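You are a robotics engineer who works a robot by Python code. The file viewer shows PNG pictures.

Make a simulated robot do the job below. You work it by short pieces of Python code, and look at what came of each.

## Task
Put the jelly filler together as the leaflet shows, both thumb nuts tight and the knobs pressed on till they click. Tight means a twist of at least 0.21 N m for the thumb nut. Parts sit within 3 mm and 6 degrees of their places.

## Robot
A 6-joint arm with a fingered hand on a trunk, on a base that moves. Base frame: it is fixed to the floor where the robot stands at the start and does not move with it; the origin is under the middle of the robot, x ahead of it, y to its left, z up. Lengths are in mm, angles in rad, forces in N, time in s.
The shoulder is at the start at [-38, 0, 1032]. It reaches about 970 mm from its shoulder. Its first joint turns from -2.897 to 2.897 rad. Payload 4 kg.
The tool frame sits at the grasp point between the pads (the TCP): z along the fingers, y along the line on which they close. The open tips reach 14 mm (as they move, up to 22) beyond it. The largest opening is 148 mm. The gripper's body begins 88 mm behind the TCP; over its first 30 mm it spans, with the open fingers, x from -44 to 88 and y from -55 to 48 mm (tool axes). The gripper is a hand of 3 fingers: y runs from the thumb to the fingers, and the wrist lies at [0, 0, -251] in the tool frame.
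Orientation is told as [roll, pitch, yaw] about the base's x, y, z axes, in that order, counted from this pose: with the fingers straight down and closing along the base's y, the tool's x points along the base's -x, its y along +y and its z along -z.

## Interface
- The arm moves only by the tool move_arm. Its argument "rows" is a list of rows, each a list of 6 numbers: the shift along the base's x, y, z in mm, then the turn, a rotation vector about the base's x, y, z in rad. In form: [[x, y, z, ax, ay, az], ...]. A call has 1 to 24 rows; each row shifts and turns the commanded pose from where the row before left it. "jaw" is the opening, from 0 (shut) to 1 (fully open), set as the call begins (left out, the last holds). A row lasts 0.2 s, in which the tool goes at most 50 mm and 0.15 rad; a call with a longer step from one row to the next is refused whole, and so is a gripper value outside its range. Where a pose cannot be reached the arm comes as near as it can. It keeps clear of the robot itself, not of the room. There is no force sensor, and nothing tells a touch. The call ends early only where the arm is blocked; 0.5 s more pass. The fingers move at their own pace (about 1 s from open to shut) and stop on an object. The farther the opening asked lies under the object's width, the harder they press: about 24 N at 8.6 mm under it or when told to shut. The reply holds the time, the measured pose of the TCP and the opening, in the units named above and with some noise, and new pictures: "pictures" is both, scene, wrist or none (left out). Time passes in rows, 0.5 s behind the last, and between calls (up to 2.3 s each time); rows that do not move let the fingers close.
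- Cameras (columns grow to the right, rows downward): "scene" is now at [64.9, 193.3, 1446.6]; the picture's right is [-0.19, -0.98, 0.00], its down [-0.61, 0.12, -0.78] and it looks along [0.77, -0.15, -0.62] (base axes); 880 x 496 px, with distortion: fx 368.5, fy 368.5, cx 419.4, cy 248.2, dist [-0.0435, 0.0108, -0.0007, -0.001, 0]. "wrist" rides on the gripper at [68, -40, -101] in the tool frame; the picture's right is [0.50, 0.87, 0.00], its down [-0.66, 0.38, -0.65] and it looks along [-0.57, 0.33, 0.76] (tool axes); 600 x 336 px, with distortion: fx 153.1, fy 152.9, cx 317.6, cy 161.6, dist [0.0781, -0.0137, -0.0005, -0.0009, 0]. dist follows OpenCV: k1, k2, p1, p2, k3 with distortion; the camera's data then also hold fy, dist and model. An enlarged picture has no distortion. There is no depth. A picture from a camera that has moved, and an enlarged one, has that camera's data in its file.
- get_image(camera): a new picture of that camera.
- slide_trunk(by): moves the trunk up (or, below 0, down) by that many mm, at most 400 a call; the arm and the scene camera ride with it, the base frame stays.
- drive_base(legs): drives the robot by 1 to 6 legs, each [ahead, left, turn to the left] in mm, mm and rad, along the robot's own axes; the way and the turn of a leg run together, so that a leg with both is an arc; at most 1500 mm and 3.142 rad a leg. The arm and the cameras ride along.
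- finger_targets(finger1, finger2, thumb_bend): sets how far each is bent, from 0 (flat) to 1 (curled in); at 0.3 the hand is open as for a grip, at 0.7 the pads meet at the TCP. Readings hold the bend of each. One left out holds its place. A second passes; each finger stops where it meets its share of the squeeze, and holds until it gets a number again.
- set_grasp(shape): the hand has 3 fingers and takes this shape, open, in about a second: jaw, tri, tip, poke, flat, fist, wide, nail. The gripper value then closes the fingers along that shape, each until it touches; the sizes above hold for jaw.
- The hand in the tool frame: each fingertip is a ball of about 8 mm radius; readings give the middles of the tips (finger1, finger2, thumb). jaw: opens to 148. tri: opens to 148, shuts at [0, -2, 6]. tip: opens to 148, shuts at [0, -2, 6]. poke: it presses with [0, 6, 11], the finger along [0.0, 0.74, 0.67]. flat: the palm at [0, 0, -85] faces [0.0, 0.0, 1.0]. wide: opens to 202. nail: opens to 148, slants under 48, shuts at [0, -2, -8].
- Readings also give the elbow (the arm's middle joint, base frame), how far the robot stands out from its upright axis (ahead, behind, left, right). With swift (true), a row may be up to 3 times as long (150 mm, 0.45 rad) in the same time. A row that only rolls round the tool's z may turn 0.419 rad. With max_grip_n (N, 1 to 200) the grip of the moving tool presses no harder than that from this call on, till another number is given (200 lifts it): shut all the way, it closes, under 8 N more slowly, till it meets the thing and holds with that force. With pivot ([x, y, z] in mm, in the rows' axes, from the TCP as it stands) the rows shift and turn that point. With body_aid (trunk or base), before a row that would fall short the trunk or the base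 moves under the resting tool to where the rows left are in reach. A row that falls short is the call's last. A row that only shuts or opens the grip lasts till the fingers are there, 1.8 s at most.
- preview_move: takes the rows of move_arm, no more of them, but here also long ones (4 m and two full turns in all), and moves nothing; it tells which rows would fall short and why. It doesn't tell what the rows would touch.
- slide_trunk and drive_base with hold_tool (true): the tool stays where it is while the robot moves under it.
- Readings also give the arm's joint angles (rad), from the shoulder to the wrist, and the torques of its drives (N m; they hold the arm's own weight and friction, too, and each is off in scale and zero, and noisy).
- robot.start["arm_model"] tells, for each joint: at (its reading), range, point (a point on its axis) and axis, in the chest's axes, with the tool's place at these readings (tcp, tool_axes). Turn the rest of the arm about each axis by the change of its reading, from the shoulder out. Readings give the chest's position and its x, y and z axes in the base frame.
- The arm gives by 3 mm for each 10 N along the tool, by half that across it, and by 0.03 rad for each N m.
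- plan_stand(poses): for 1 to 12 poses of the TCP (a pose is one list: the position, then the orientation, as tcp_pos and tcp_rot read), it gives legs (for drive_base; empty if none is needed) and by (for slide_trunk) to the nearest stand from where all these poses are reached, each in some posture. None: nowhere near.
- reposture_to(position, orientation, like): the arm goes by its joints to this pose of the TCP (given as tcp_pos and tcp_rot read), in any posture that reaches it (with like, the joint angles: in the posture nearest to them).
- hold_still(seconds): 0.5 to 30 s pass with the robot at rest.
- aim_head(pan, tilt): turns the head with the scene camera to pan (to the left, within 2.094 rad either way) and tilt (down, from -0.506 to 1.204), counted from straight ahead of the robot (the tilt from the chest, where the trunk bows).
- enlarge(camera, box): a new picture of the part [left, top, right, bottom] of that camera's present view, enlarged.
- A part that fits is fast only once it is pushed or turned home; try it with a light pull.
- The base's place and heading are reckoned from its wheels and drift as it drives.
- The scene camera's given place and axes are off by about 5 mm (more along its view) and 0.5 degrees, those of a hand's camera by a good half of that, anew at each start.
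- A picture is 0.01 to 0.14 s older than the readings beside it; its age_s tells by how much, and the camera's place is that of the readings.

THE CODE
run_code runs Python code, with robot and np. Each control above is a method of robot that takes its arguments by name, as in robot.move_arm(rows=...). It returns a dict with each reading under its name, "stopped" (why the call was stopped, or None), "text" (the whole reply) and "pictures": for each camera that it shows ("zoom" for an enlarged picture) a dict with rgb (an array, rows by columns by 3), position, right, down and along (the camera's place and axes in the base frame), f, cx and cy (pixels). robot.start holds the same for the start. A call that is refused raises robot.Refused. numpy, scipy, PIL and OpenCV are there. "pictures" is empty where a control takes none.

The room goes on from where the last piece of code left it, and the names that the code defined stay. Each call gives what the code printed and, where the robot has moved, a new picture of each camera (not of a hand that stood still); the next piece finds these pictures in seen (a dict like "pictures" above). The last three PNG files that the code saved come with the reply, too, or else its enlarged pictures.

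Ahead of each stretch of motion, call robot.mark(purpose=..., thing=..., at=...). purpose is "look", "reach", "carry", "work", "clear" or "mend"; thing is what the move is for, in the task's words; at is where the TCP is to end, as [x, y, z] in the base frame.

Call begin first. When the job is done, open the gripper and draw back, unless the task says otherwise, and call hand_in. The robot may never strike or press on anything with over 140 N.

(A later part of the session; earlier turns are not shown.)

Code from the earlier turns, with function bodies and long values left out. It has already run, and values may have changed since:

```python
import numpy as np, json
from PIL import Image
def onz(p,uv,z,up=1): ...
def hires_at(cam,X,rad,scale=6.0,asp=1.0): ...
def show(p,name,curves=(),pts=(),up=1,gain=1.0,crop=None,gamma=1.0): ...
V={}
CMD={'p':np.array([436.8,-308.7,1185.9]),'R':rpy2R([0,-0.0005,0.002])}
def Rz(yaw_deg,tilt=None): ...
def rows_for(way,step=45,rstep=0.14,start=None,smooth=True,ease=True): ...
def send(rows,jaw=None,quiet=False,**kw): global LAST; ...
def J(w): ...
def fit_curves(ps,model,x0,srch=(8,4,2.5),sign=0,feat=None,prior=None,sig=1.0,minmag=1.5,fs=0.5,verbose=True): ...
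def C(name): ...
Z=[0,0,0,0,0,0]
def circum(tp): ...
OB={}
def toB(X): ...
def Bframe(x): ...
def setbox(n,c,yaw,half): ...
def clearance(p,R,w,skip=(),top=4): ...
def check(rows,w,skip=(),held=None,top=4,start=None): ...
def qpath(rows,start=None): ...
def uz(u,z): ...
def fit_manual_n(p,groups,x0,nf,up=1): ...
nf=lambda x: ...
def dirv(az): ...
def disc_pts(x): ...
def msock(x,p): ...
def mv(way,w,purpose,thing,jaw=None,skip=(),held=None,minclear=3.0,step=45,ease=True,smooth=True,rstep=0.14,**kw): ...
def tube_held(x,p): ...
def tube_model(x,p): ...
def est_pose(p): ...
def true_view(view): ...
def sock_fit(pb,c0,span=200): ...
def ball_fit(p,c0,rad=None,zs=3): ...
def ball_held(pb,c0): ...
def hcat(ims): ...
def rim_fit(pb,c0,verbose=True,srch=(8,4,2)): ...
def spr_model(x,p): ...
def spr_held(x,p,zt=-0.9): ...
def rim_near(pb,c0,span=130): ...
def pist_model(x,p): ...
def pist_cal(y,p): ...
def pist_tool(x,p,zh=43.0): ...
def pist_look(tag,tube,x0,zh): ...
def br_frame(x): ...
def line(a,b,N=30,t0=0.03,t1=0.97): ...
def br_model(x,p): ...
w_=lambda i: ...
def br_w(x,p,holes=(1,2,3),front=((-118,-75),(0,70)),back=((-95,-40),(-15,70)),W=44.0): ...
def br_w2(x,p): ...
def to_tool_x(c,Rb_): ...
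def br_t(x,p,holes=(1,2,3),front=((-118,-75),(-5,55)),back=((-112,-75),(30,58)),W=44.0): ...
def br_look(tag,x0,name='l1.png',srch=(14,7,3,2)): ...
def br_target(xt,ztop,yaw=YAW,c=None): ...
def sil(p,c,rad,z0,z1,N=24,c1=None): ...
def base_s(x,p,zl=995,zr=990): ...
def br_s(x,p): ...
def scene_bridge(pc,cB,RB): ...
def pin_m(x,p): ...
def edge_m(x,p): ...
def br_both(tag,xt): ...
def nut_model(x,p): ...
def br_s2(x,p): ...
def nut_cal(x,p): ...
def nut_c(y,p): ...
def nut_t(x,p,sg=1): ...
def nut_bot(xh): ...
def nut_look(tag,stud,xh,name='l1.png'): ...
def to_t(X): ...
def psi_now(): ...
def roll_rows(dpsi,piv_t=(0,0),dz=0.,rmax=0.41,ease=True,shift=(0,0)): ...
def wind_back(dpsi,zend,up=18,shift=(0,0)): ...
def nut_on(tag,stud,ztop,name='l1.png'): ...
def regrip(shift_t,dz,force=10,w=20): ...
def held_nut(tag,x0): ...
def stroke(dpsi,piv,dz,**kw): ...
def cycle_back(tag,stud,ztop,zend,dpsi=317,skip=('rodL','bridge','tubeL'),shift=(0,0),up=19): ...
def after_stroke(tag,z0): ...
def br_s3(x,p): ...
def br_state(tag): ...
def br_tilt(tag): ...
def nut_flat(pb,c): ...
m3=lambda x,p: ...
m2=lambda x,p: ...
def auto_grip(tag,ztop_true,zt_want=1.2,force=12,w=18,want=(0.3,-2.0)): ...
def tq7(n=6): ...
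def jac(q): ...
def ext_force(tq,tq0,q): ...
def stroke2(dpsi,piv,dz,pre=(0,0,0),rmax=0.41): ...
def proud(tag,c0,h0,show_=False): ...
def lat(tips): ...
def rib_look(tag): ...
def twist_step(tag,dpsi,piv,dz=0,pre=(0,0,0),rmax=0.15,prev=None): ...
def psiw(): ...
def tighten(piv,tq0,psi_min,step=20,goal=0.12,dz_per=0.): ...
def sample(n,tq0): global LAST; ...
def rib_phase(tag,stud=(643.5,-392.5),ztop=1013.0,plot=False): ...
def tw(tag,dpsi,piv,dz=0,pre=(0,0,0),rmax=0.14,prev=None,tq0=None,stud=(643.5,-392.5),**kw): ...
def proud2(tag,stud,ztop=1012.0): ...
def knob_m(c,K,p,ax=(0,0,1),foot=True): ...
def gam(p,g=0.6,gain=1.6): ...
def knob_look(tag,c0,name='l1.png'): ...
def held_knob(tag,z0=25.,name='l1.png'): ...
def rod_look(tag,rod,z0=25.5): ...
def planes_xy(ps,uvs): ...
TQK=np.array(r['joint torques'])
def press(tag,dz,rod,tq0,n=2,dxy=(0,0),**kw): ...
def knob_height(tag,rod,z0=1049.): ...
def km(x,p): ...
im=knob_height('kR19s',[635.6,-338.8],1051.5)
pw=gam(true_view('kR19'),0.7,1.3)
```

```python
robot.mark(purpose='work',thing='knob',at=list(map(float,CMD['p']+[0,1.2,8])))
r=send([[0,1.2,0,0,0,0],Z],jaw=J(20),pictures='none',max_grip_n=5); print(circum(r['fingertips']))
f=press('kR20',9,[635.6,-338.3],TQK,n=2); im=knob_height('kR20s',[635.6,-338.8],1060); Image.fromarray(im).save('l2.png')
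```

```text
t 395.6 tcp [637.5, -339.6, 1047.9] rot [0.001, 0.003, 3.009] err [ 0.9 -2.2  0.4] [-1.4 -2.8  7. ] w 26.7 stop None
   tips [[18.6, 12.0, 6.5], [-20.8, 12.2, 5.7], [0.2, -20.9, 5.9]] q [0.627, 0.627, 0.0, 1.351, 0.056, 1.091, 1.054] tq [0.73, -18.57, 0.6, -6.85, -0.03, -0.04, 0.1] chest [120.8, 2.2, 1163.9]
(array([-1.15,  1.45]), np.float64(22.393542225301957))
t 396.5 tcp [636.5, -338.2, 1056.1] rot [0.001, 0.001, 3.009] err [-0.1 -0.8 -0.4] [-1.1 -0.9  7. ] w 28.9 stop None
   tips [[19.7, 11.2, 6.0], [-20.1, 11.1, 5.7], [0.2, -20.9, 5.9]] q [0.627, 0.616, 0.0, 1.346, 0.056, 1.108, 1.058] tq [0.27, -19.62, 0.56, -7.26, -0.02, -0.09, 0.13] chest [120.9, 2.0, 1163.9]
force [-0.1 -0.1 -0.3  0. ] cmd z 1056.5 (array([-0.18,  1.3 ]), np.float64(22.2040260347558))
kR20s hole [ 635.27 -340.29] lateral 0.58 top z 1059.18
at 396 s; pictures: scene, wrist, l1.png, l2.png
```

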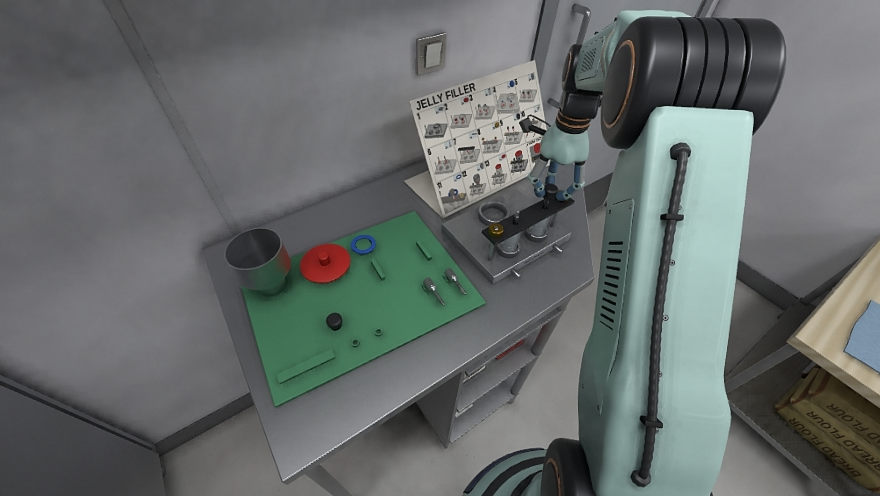

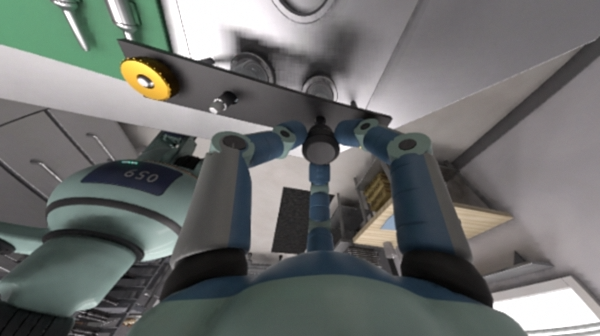

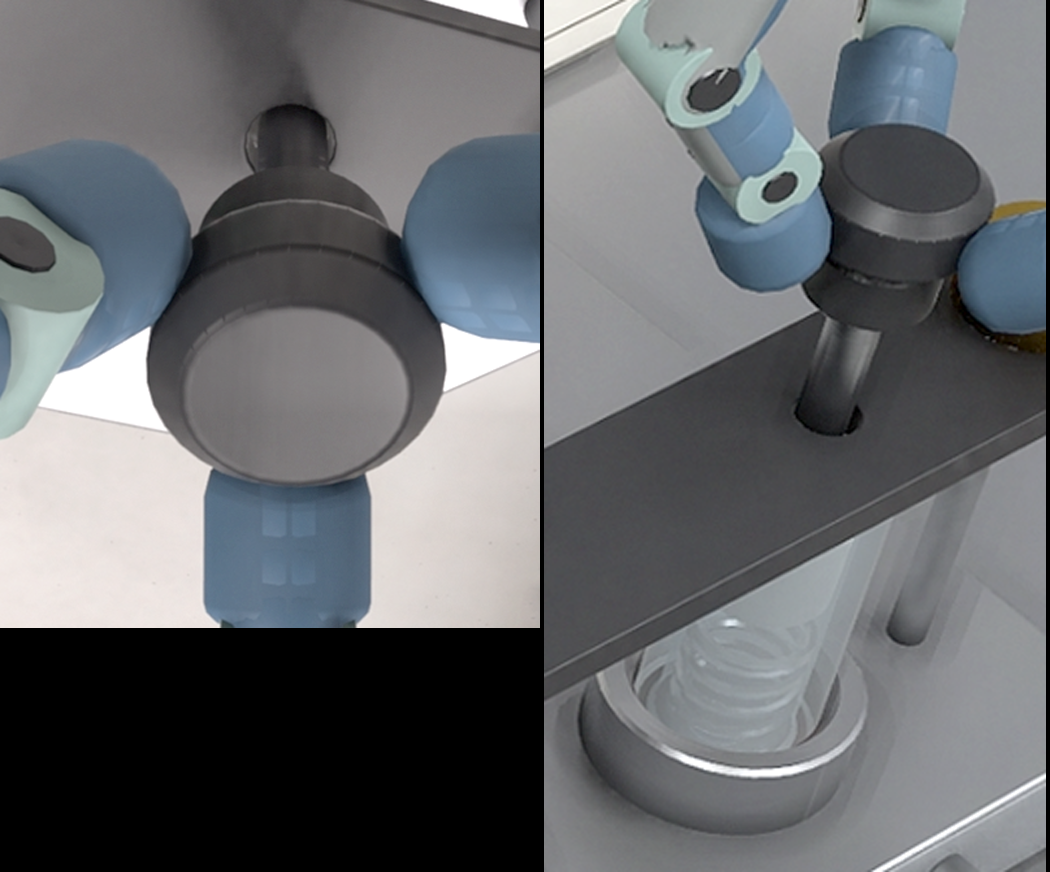

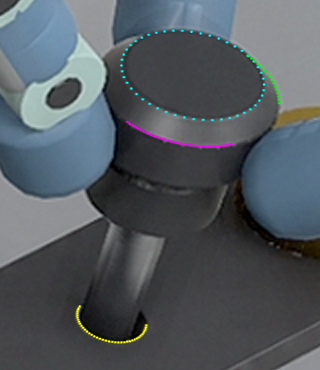

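```python
robot.mark(purpose='clear',thing='knob',at=list(map(float,CMD['p']+[0,0,-9])))
r=send([[0,0,-5,0,0,0],[0,0,-4,0,0,0]],pictures='none',quiet=True)
p0=CMD['p'].copy()
way=[(p0+[0,0,22],None,22),(p0+[-2,30,40],Rz(-180),35),([622,-160,1080],Rz(-152),49),([615.5,120,1010],Rz(-100),49),([615.3,172.5,970],Rz(-88),40),([615.3,173.5,945],Rz(-82),25)]
rows=rows_for(way,49,rstep=0.148,ease=False); print(len(rows))
c_=check(rows,42); assert c_>3
send([Z],jaw=J(42),pictures='none',quiet=True)
robot.mark(purpose='reach',thing='knob',at=[615.3,173.5,945.])
r=send(rows,pictures='none')
x,T=knob_look('kL1',[615.4,172.2])
p=hires_at('scene',[[636,-338,1050],[636,-338,1000],[622,-250,1030]],25); V['kR21s']=p
```

```text
15
clear: [(3.9, 'knobOnR', 'f1', 0), (17.2, 'prodR', 'f2', 0), (18.4, 'knobL', 'f2', 14), (30.9, 'nutOnR', 'f1', 0)]
t 401.8 tcp [616.0, 172.0, 946.4] rot [-0.003, -0.005, -1.419] err [ 0.7 -1.5  1.4] [-5.4  2.2 12.2] w 42.6 stop None
   tips [[25.4, 15.3, 5.7], [-24.9, 14.9, 5.4], [0.5, -29.3, 5.9]] q [-0.353, 0.543, 0.0, 1.841, -0.054, 0.682, 0.246] tq [-0.9, -16.59, 0.75, -5.77, -0.07, 0.08, 0.08] chest [120.7, 2.0, 1163.9]
  fit [614.32 173.14 892.78] n 92 / 160 med 0.24 inl 0.89
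knob foot [614.32 173.14 892.78] T [615.36 171.53 946.11] in tool [ 2.01 -0.64 53.32]
at 402 s; pictures: scene, wrist, l1.png
```

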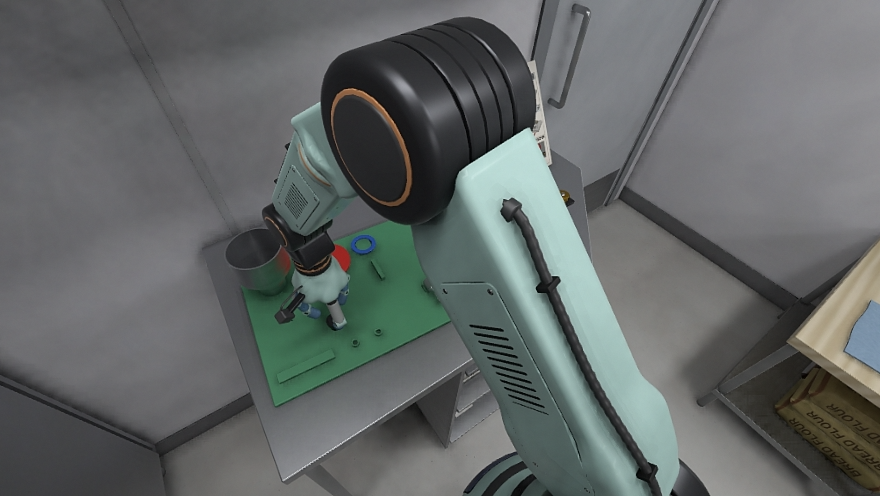

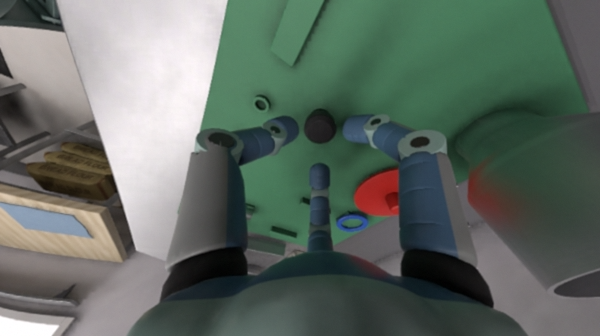

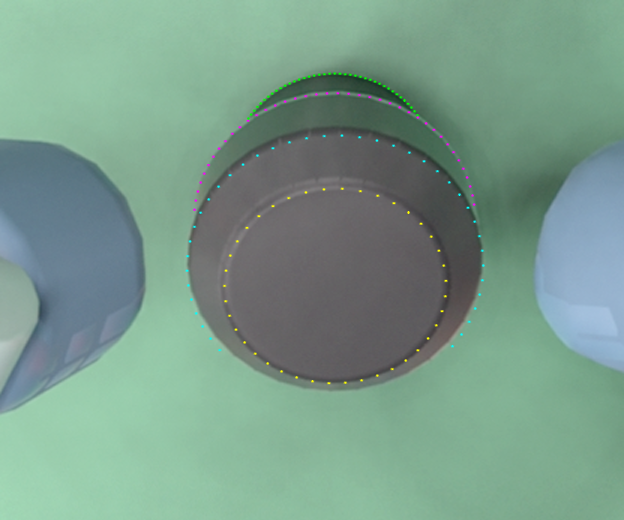

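```python
way=[([615.2,173.8,928],Rz(-76),17),([615.2,173.8,916],Rz(-72),12)]
r=mv(way,42,'reach','knob',skip=('knobL',),ease=False,smooth=False,rstep=0.145)
r=send([Z],jaw=J(18),pictures='none',max_grip_n=10); c=circum(r['fingertips']); print(c)
x,_=held_knob('kL2')
```

```text
clear: [(13.2, 'mat', 'f1', 2), (16.7, 'table', 'f1', 2), (18.7, 'ringA', 'th', 2), (54.4, 'ringB', 'th', 2)]
t 402.8 tcp [615.8, 172.1, 915.8] rot [-0.002, -0.001, -1.255] err [ 0.6 -1.7 -0.2] [-1.6  1.6  1.6] w 42.6 stop None
   tips [[25.4, 15.3, 5.7], [-24.9, 14.9, 5.4], [0.5, -29.3, 5.9]] q [-0.351, 0.602, 0.0, 1.847, -0.051, 0.616, 0.075] tq [-0.28, -16.55, 0.68, -4.91, 0.04, -0.05, 0.05] chest [120.8, 2.2, 1163.9]
t 403.6 tcp [615.8, 172.0, 915.4] rot [-0.002, -0.001, -1.255] err [ 0.6 -1.8 -0.6] [-1.6  1.6  1.6] w 28.0 stop None
   tips [[19.4, 10.0, 6.1], [-18.1, 10.7, 4.8], [0.0, -20.4, 5.3]] q [-0.351, 0.602, 0.0, 1.847, -0.051, 0.614, 0.075] tq [-1.02, -17.07, 0.65, -5.42, -0.05, -0.02, 0.1] chest [120.8, 2.1, 1163.9]
(array([0.47, 0.69]), np.float64(21.09562622006281))
  fit [ 1.11  0.21 22.04  0.02  0.  ] n 133 / 160 med 0.19 inl 0.98
at 404 s; pictures: scene, wrist, l1.png
```

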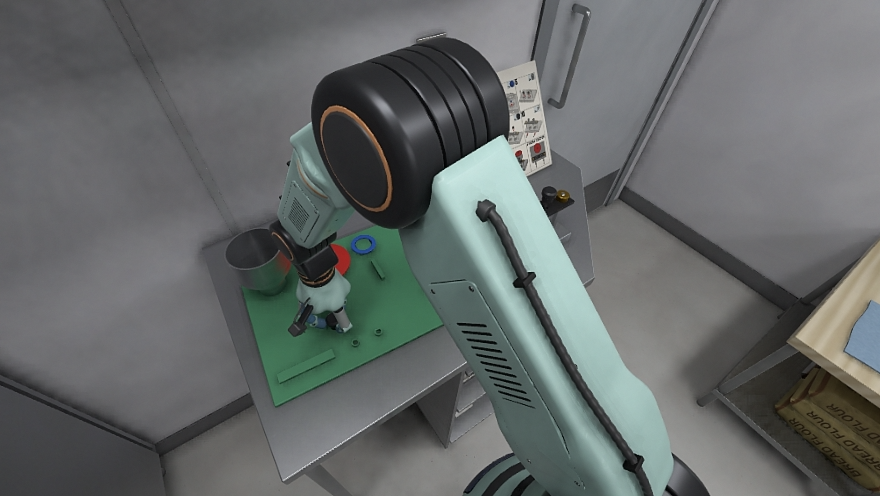

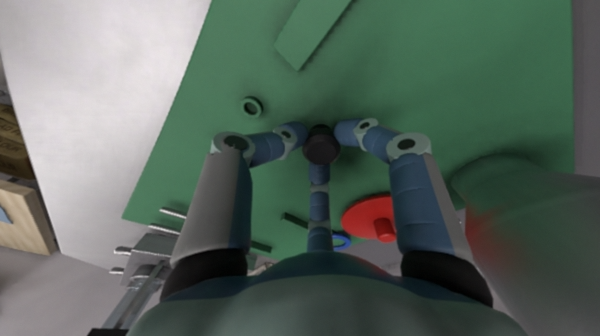

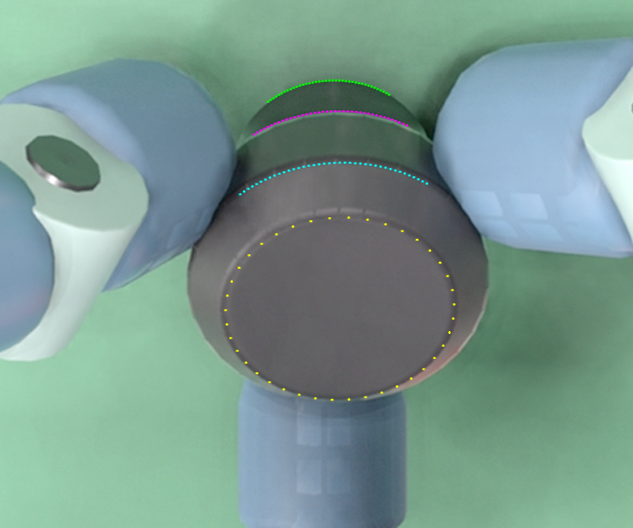

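```python
OB.pop('knobL',None)
psi=25
off=Rz(psi)@np.array([0.3,0.7,0]); tg=np.array([624.0,-250.2,0])-off
way=[([615.2,173.5,938],Rz(-66),24),([616,150,990],Rz(-52),48),([621,-130,1084],Rz(3),49),([623.5,-222,1092],Rz(20),45),(np.r_[tg[:2],1083],Rz(psi),25)]
r=mv(way,26,'carry','knob',held=(16,28),rstep=0.148)
RL=[623.3,-250.6]
rod_look('kL4',RL); TQK=np.array(r['joint torques'])
```

```text
clear: [(16.8, 'mat', 'f1', 0), (20.3, 'table', 'f1', 0), (21.0, 'prodL', 'held', 13), (27.2, 'ringA', 'th', 0)]
t 406.9 tcp [623.2, -252.3, 1082.1] rot [0.0, -0.003, 0.442] err [-1.37 -1.59 -0.9 ] [ 1.3 -2.7  5.7] w 28.2 stop None
   tips [[19.1, 10.2, 4.7], [-19.6, 9.6, 5.7], [0.0, -20.4, 5.3]] q [0.51, 0.436, 0.0, 1.569, 0.051, 1.059, -2.546] tq [0.54, -16.7, 0.5, -7.05, -0.04, -0.05, 0.06] chest [120.8, 2.1, 1163.9]
at 407 s; pictures: scene, wrist, l1.png
```

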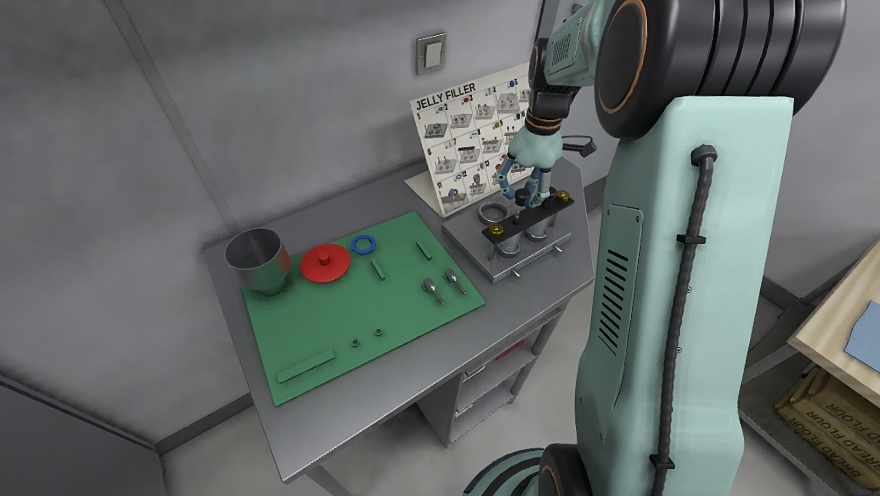

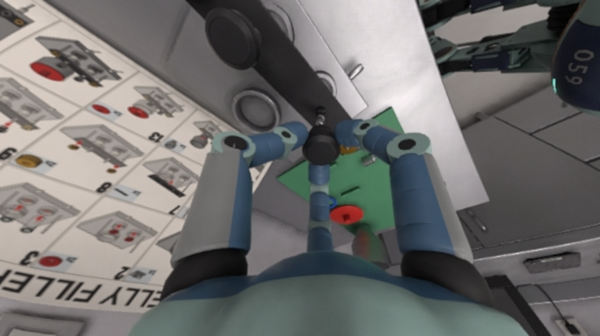

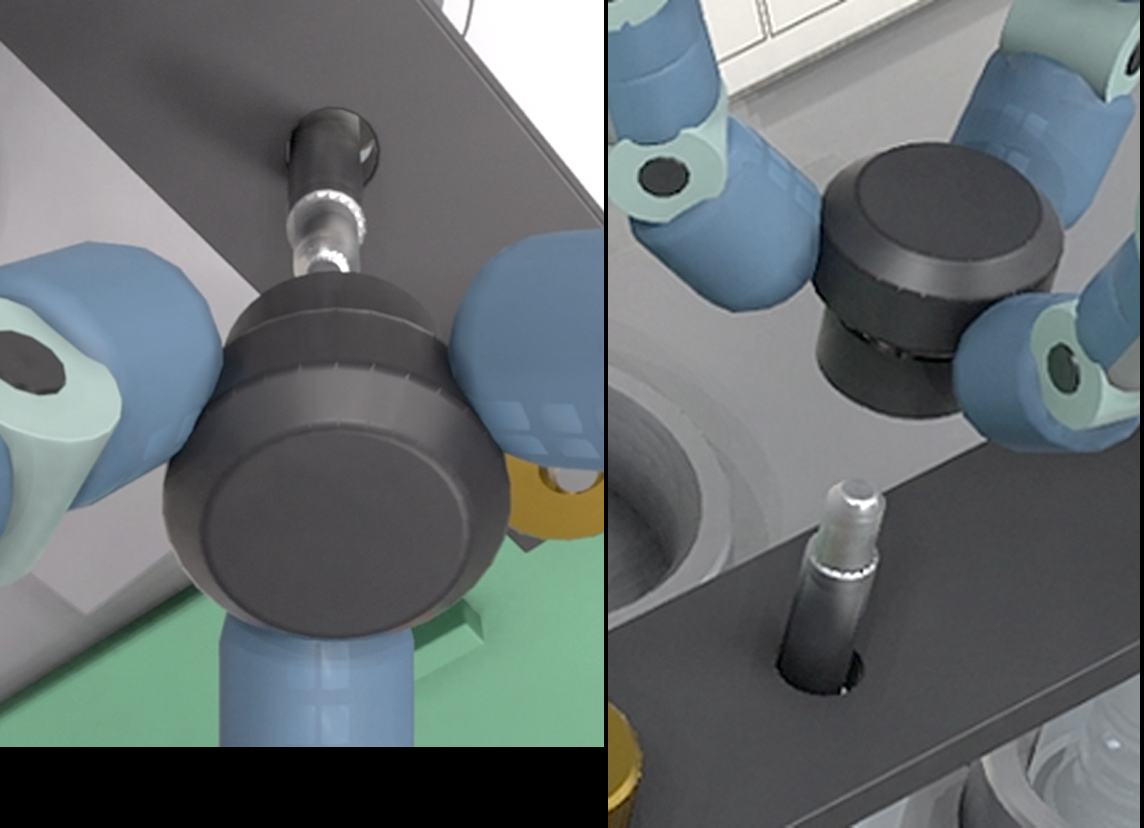

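```python
pw=gam(true_view('kL4'),0.7,1.3); ps=gam(C('kL4s'),0.7,1.3)
print('pin',planes_xy([pw,ps],[np.array([326,276])/1.5,np.array([857-608,492])/2.5]))
print('shoulder',planes_xy([pw,ps],[np.array([326,224])/1.5,np.array([842-608,553])/2.5]))
print('knob top',planes_xy([pw,ps],[np.array([336,532])/1.5,np.array([948-608,200])/2.5]))
ims=[]
for p,uv in ((pw,np.array([336,532])/1.5),(ps,np.array([948-608,200])/2.5)):
    top=onz(p,uv,1086)
    x=fit_curves(p,km,np.r_[top[:2],1058.3,0,0,11.6 if p is pw else 12.3,15.75,12.05],srch=(8,4,2),prior=lambda x:[(x[2]-1058.3)*3,x[3]*20,x[4]*20,(x[7]-12.05*x[6]/15.75)*20])
    print(np.degrees(x[3:5]))
    ims.append(show(p,None,[k[0] for k in km(x,p)],up=1.3 if p is pw else 2))
Image.fromarray(hcat(ims)).save('l1.png'); print(pw['T'],CMD['p'])
```

```text
pin (array([ 624.48, -250.72]), array([1034.34, 1033.3 ]))
shoulder (array([ 624.27, -250.83]), array([1021.04, 1021.69]))
knob top (array([ 623.35, -251.56]), array([1085.19, 1086.58]))
  fit [ 623.2  -251.3  1058.26    0.01   -0.02   11.88   15.58   11.92] n 122 / 152 med 0.27 inl 0.89
[ 0.34 -0.97]
  fit [ 623.84 -251.54 1058.32   -0.     -0.01   12.28   15.7    12.02] n 128 / 136 med 0.23 inl 0.98
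[-0.07 -0.4 ]
[ 623.83 -252.11 1081.91] [ 624.57 -250.71 1083.  ]
at 407 s; pictures: l1.png
```

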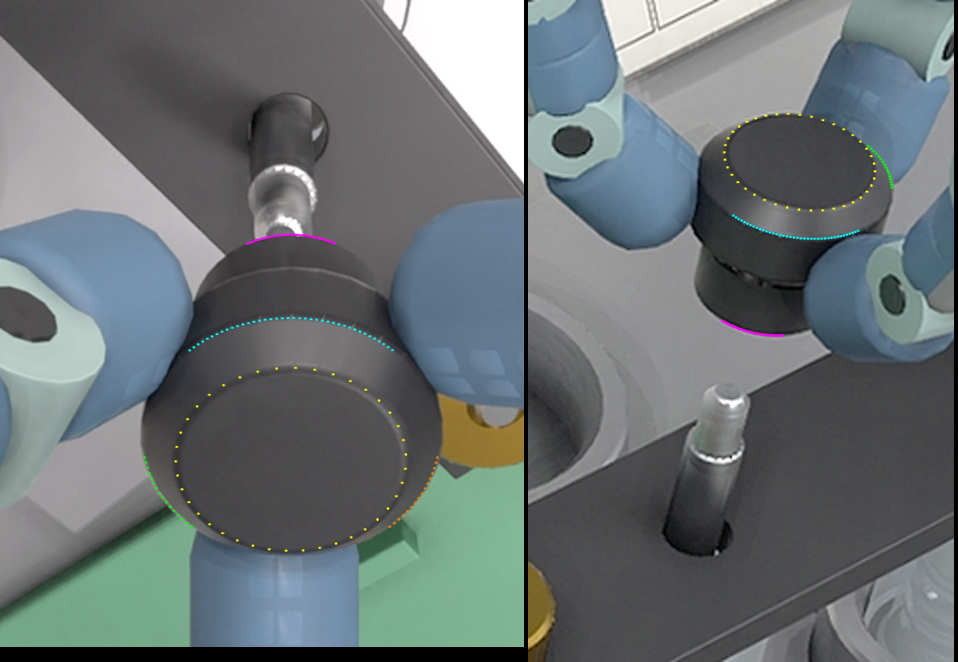

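```python
tg=CMD['p']+[1.0,0.3,-22.5]
rows=rows_for([(tg+[0,0,9],None,15),(tg,None,9)],ease=False,smooth=False)
robot.mark(purpose='carry',thing='knob',at=list(map(float,tg)))
r=send(rows,pictures='none'); TQK=(TQK+np.array(r['joint torques']))/2
rod_look('kL5',RL); print(true_view('kL5')['T'])
```

```text
t 407.6 tcp [625.1, -250.3, 1059.4] rot [-0.002, -0.003, 0.44] err [-0.47  0.11 -1.1 ] [-0.5 -3.6  3.7] w 28.2 stop None
   tips [[19.1, 11.5, 5.4], [-19.6, 9.6, 5.7], [0.0, -20.4, 5.3]] q [0.504, 0.464, 0.0, 1.592, 0.051, 1.009, -2.539] tq [-0.02, -16.39, 0.39, -7.43, -0.1, -0.07, 0.11] chest [120.8, 2.1, 1163.9]
[ 625.77 -250.63 1059.46]
at 408 s; pictures: scene, wrist, l1.png
```

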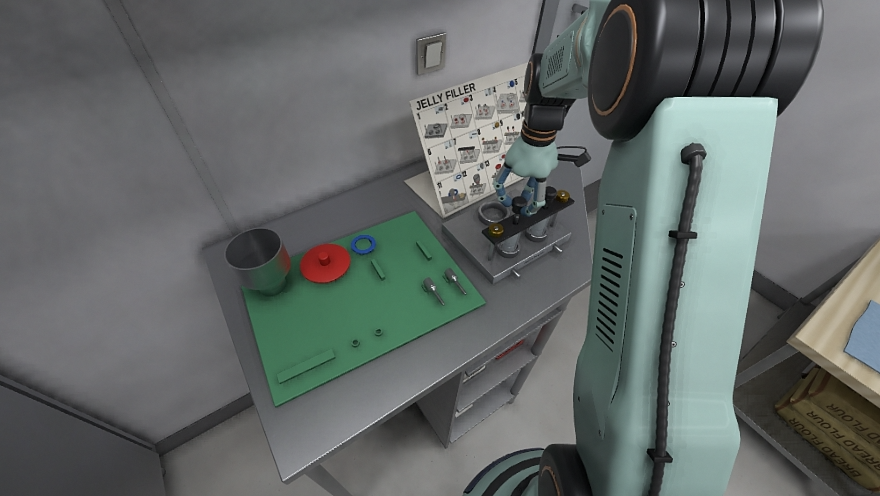

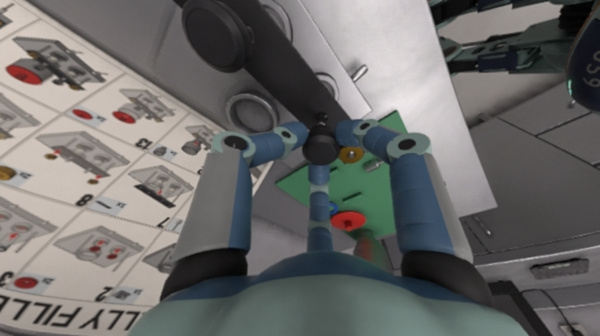

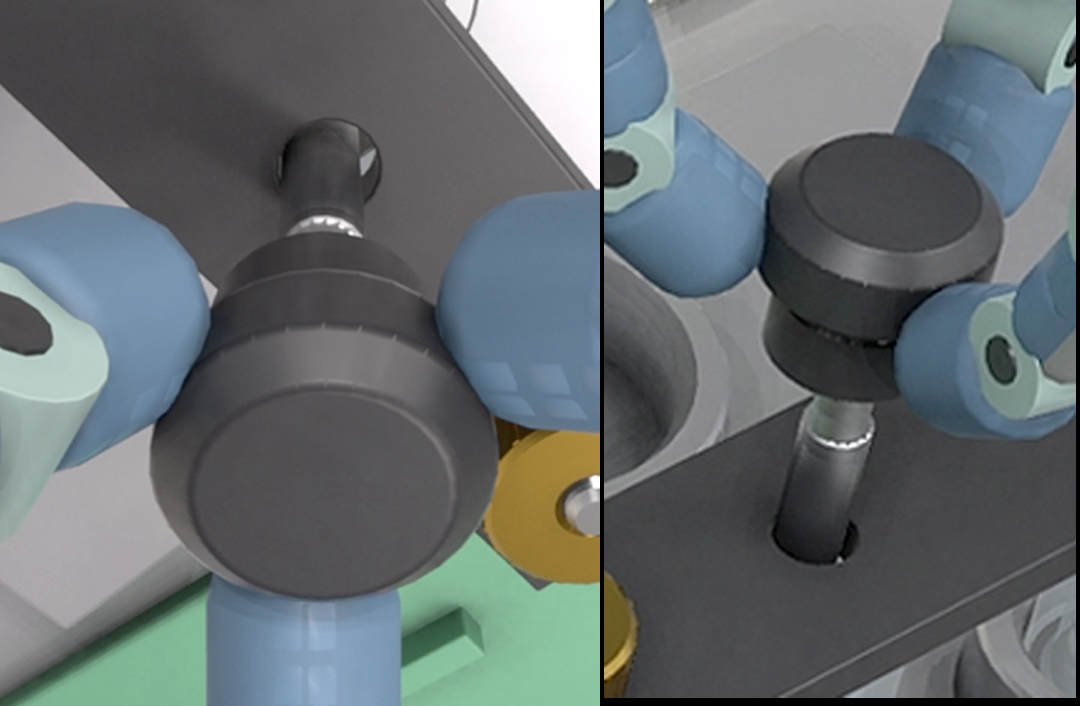

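```python
robot.mark(purpose='work',thing='knob',at=list(map(float,CMD['p']+[-0.7,-0.9,-14.5])))
r=send([[-0.7,-0.9,-1.5,0,0,0]],pictures='none',quiet=True)
f=press('kL6',-13,RL,TQK,n=3)
def kh(tag,rod,z):
    im=knob_height(tag,rod,z); Image.fromarray(im).save('l2.png')
kh('kL6s',[623.4,-251.6],1051)
```

```text
t 409.1 tcp [625.8, -251.8, 1047.7] rot [-0.003, -0.003, 0.442] err [ 0.93 -0.49  1.7 ] [-1.4 -4.   5.7] w 29.0 stop None
   tips [[19.1, 11.5, 5.4], [-19.6, 9.6, 5.7], [0.0, -20.4, 5.3]] q [0.504, 0.478, 0.0, 1.611, 0.052, 0.974, -2.541] tq [0.62, -15.67, 0.57, -6.59, -0.04, 0.01, 0.04] chest [120.6, 2.2, 1163.9]
force [ 0.2 -0.3  1.7 -0. ] cmd z 1046.0 (array([0.21, 1.14]), np.float64(21.542172865069066))
kL6s hole [ 622.89 -250.55] lateral 1.42 top z 1051.88
at 409 s; pictures: scene, wrist, l1.png, l2.png
```

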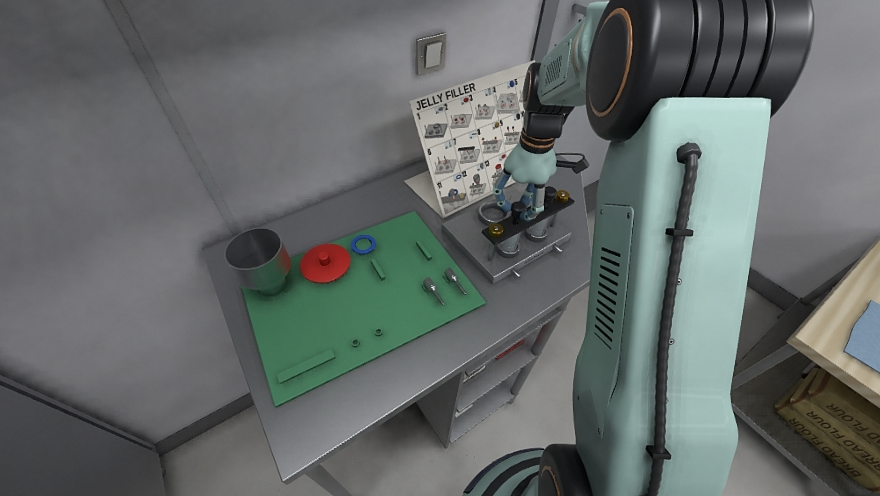

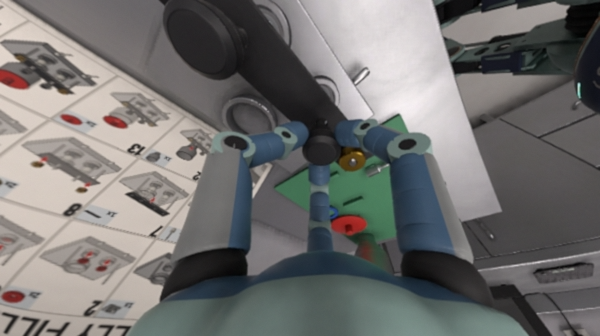

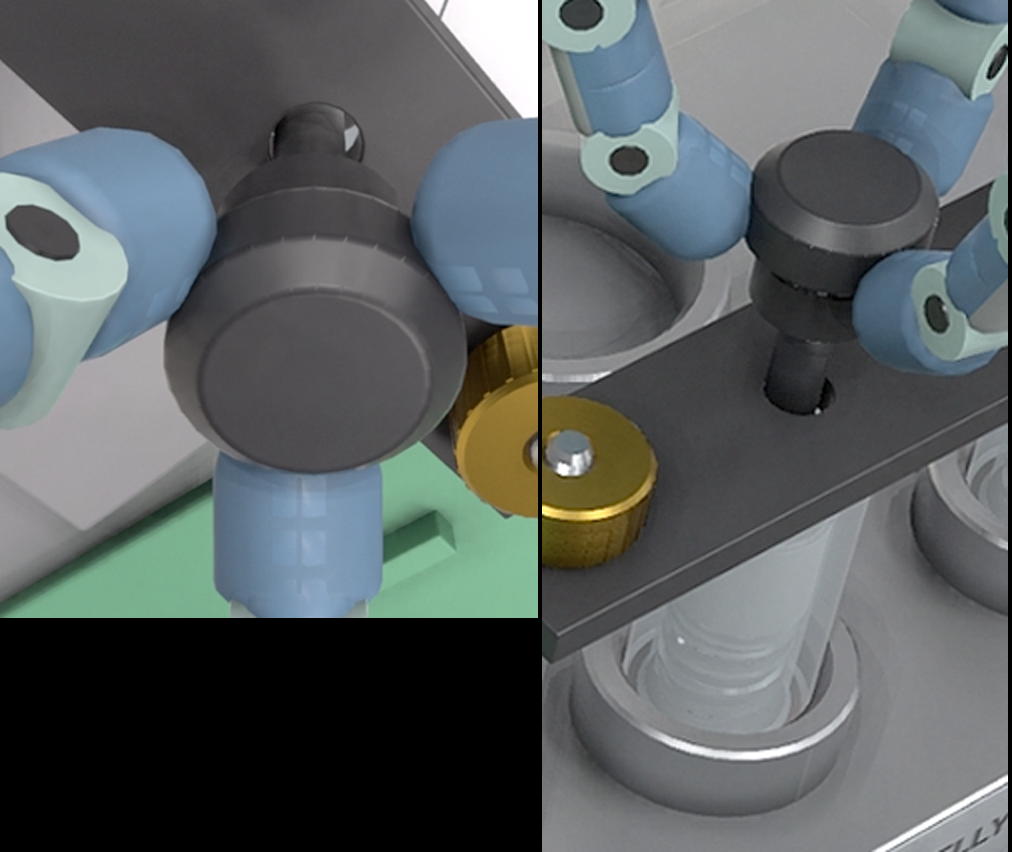

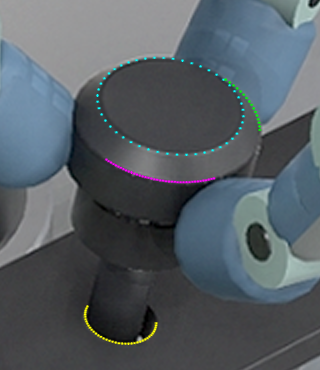

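```python
f=press('kL7',-9.5,RL,TQK,n=3); im=knob_height('kL7s',[623.4,-251],1051)
f=press('kL8',18.5,RL,TQK,n=3); im2=knob_height('kL8s',[623.4,-251],1057.5)
Image.fromarray(hcat([im,im2])).save('l2.png')
```

```text
t 410.0 tcp [626.1, -251.9, 1043.5] rot [-0.007, -0.006, 0.442] err [ 1.23 -0.59  7.  ] [-3.8 -8.4  5.6] w 30.5 stop None
   tips [[18.3, 11.0, 3.4], [-18.9, 11.4, 4.2], [0.3, -18.5, 4.7]] q [0.504, 0.483, 0.0, 1.613, 0.052, 0.963, -2.543] tq [-0.01, -8.27, 0.68, -1.42, -0.03, 0.06, 0.06] chest [119.1, 2.5, 1162.5]
force [ 0.3 -0.4 16.8 -0. ] cmd z 1036.5 (array([-0.4 ,  2.17]), np.float64(20.678647355991302))
kL7s hole [ 622.92 -250.67] lateral 1.18 top z 1051.67
t 411.0 tcp [625.0, -252.0, 1054.0] rot [-0.004, -0.005, 0.441] err [ 0.13 -0.69 -1.  ] [-1.5 -6.2  4.7] w 30.0 stop None
   tips [[18.9, 10.8, 5.5], [-18.8, 10.9, 5.2], [-0.3, -20.3, 5.1]] q [0.508, 0.466, 0.0, 1.602, 0.052, 0.993, -2.545] tq [0.22, -16.82, 0.48, -7.31, -0.11, 0.08, 0.11] chest [120.3, 2.2, 1162.4]
force [ 0.6 -0.1 -0.8  0. ] cmd z 1055.0 (array([0.02, 0.98]), np.float64(21.27924290483048))
kL8s hole [ 622.98 -250.63] lateral -0.47 top z 1059.91
at 411 s; pictures: scene, wrist, l1.png, l2.png
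```

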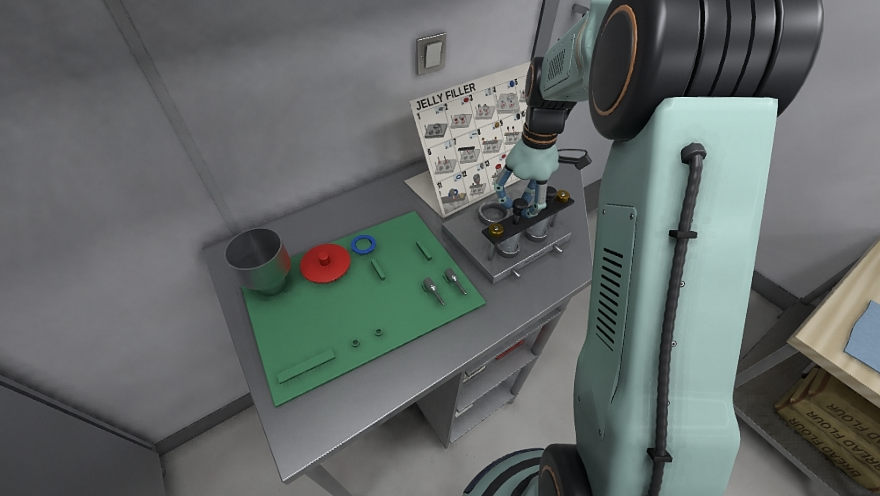

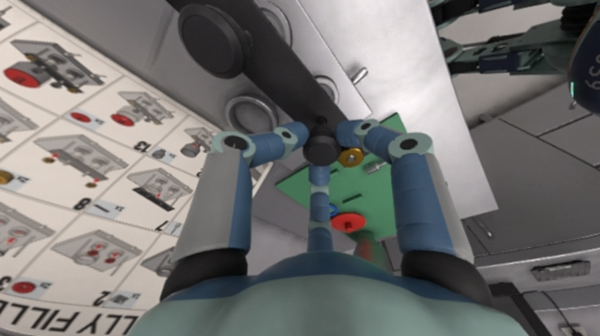

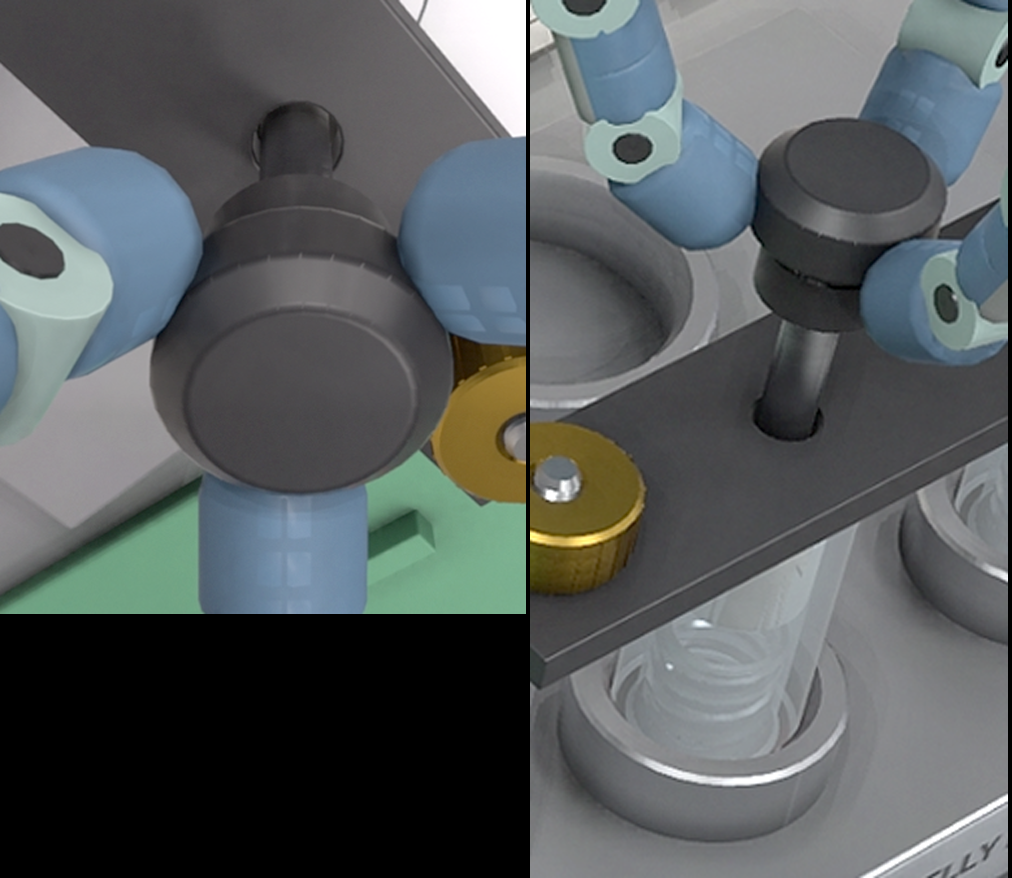

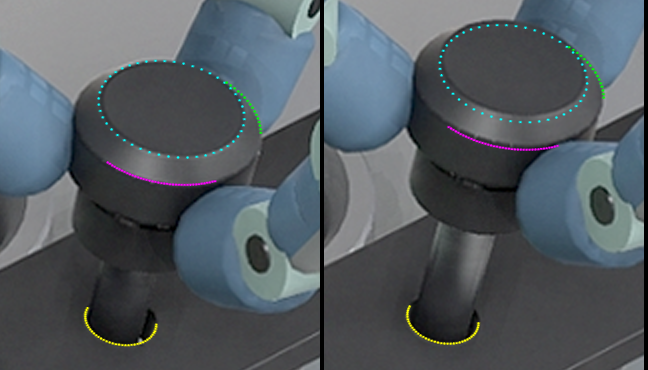

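```python
robot.mark(purpose='work',thing='knob',at=[624.6,-250.4,1046.])
r=send([[0,0,-4.5,0,0,0],[0,0,-4,0,0,0]],pictures='none',quiet=True)
r=send([Z,[-0.2,0.4,12,0,0,0],[-0.1,0.4,12,0,0,0]],jaw=J(40),pictures='none',quiet=True)
r=send([Z,Z,Z],jaw=0,pictures='none',max_grip_n=20)
f=press('kL9',-17,RL,TQK,n=3); kh('kL9s',[623.4,-251],1051.3)
```

```text
t 415.3 tcp [623.1, -250.9, 1071.3] rot [-0.002, -0.005, 0.441] err [-1.47 -0.39  0.8 ] [ 0.3 -5.4  4.7] w 0.0 stop None
   tips [[4.7, 2.9, 6.2], [-5.0, 3.0, 6.4], [0.4, -6.2, 4.8]] q [0.51, 0.447, 0.0, 1.587, 0.051, 1.03, -2.545] tq [0.29, -16.4, 0.53, -7.34, -0.09, -0.03, 0.07] chest [120.3, 2.2, 1162.4]
t 416.2 tcp [623.0, -250.8, 1064.7] rot [-0.008, -0.01, 0.442] err [-1.57 -0.29 11.2 ] [ -3.  -12.5   5.6] w 0.0 stop None
   tips [[6.4, 2.9, 6.0], [-5.0, 3.0, 6.4], [-1.0, -5.7, 5.6]] q [0.508, 0.456, 0.0, 1.593, 0.052, 1.009, -2.545] tq [-0.03, -2.98, 0.46, 1.16, -0.19, -0.24, 0.06] chest [119.6, 2.2, 1163.0]
force [-0.6  0.8 26.5 -0. ] cmd z 1053.5 (array([0.68, 0.34]), np.float64(6.269119436279268))
kL9s hole [ 622.78 -250.76] lateral 0.03 top z 1052.07
at 416 s; pictures: scene, wrist, l1.png, l2.png
```

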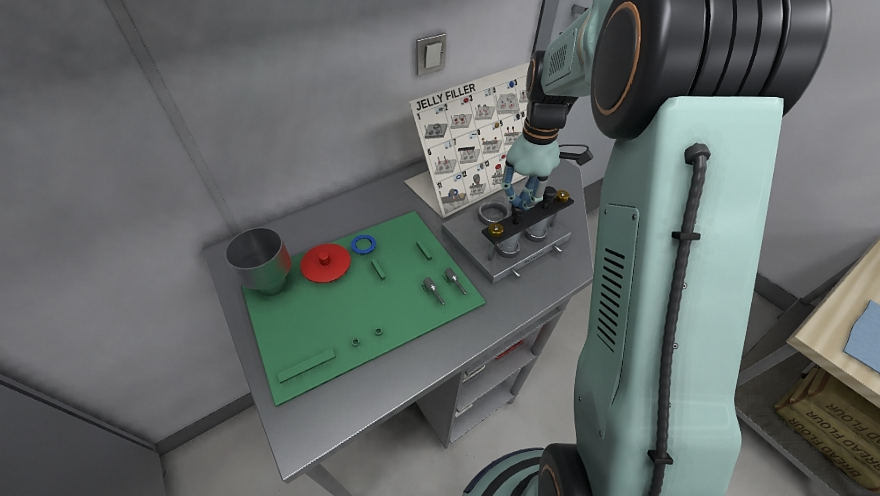

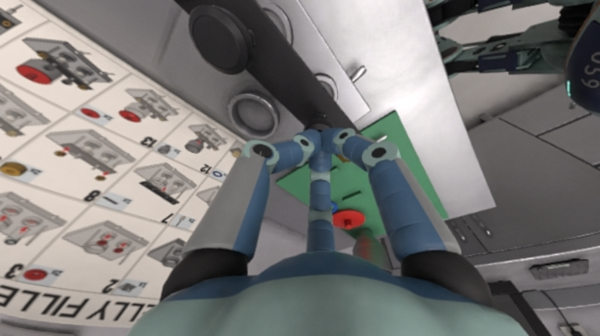

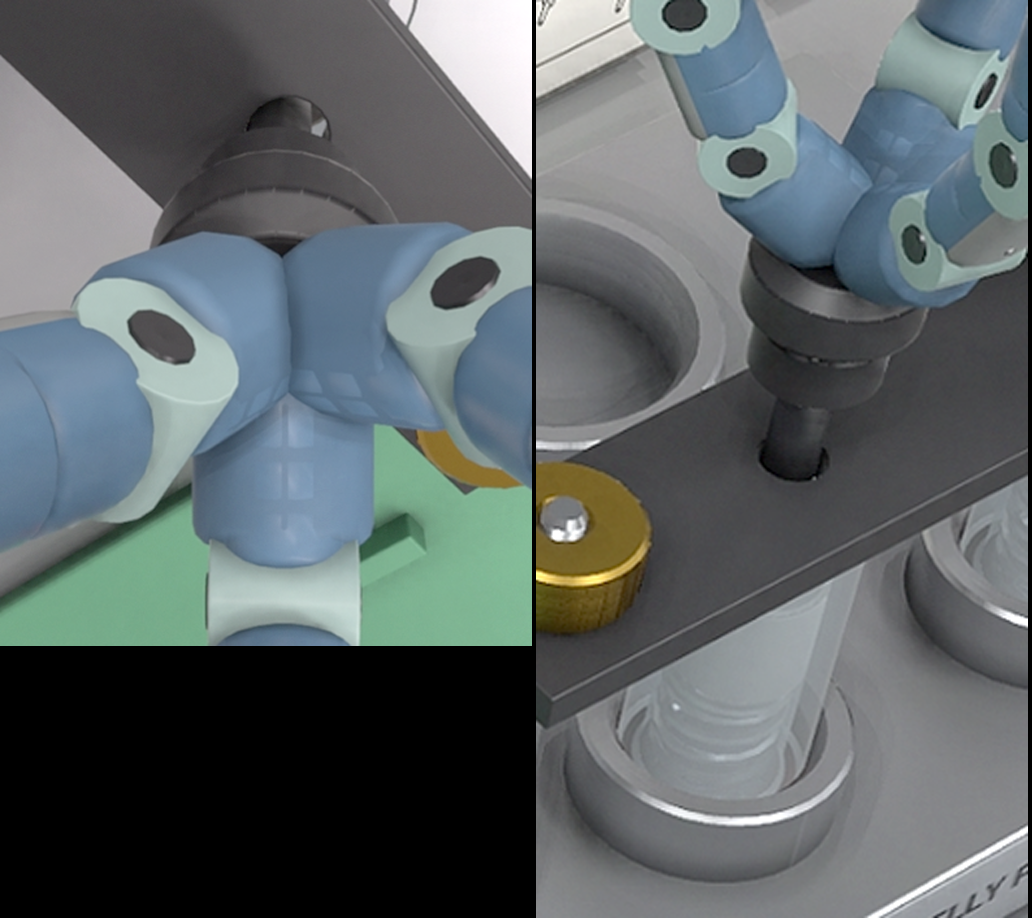

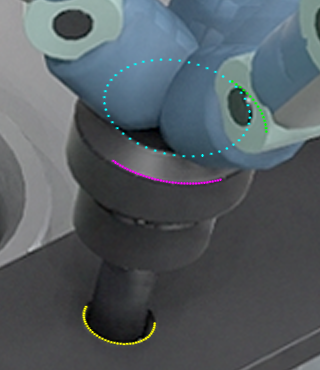

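```python
f=press('kL10',-6.5,RL,TQK,n=2); knob_height('kL10s',[623.4,-251],1051.3)
robot.mark(purpose='clear',thing='knob',at=list(map(float,CMD['p']+[0,0,30])))
r=send([[0,0,15,0,0,0],[0,0,15,0,0,0]],pictures='none')
OB['knobOnL']=[(np.array([624.2,-250.5]),12.1,1021,1036),(np.array([624.2,-250.5]),15.8,1035,1052)]
OB['knobOnR']=[(np.array([636.6,-339]),12.1,1021,1036),(np.array([636.6,-339]),15.8,1035,1052)]
p=hires_at('scene',[[560,-49,899],[636,-45,899],[562,-104,899],[640,-99,899]],20); V['nzS0']=p
p=hires_at('scene',[[560,-235,899],[581,-372,899],[575,-170,899],[606,-412,899]],22); V['spS0']=p
Image.fromarray(show(C('nzS0'),None,up=3,gain=1.2)).save('l1.png')
Image.fromarray(show(C('spS0'),None,up=2.5,gain=1.2)).save('l2.png')
```

```text
t 416.8 tcp [623.0, -250.8, 1064.5] rot [-0.008, -0.01, 0.44] err [-1.57 -0.29 17.5 ] [ -3.  -12.4   3.6] w 0.0 stop None
   tips [[6.4, 2.9, 6.0], [-5.0, 3.0, 6.4], [-1.0, -5.7, 5.6]] q [0.508, 0.456, 0.0, 1.593, 0.052, 1.005, -2.545] tq [-0.45, 3.58, 0.79, 5.67, -0.16, -0.41, 0.1] chest [118.1, 3.6, 1164.2]
force [-1.4  1.2 40.3  0. ] cmd z 1047.0 (array([0.68, 0.34]), np.float64(6.269119436279268))
kL10s hole [ 622.87 -250.56] lateral 0.18 top z 1051.9
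t 417.7 tcp [623.9, -250.0, 1076.8] rot [-0.002, -0.003, 0.441] err [-0.67  0.51 -0.2 ] [-0.5 -3.6  4.7] w 0.0 stop None
   tips [[5.5, 3.4, 5.3], [-5.0, 3.0, 6.4], [-1.0, -5.7, 5.6]] q [0.506, 0.44, 0.0, 1.578, 0.051, 1.044, -2.541] tq [0.09, -15.82, 0.6, -7.31, -0.11, 0.04, 0.09] chest [119.5, 3.3, 1162.1]
at 418 s; pictures: scene, wrist, l1.png, l2.png
```

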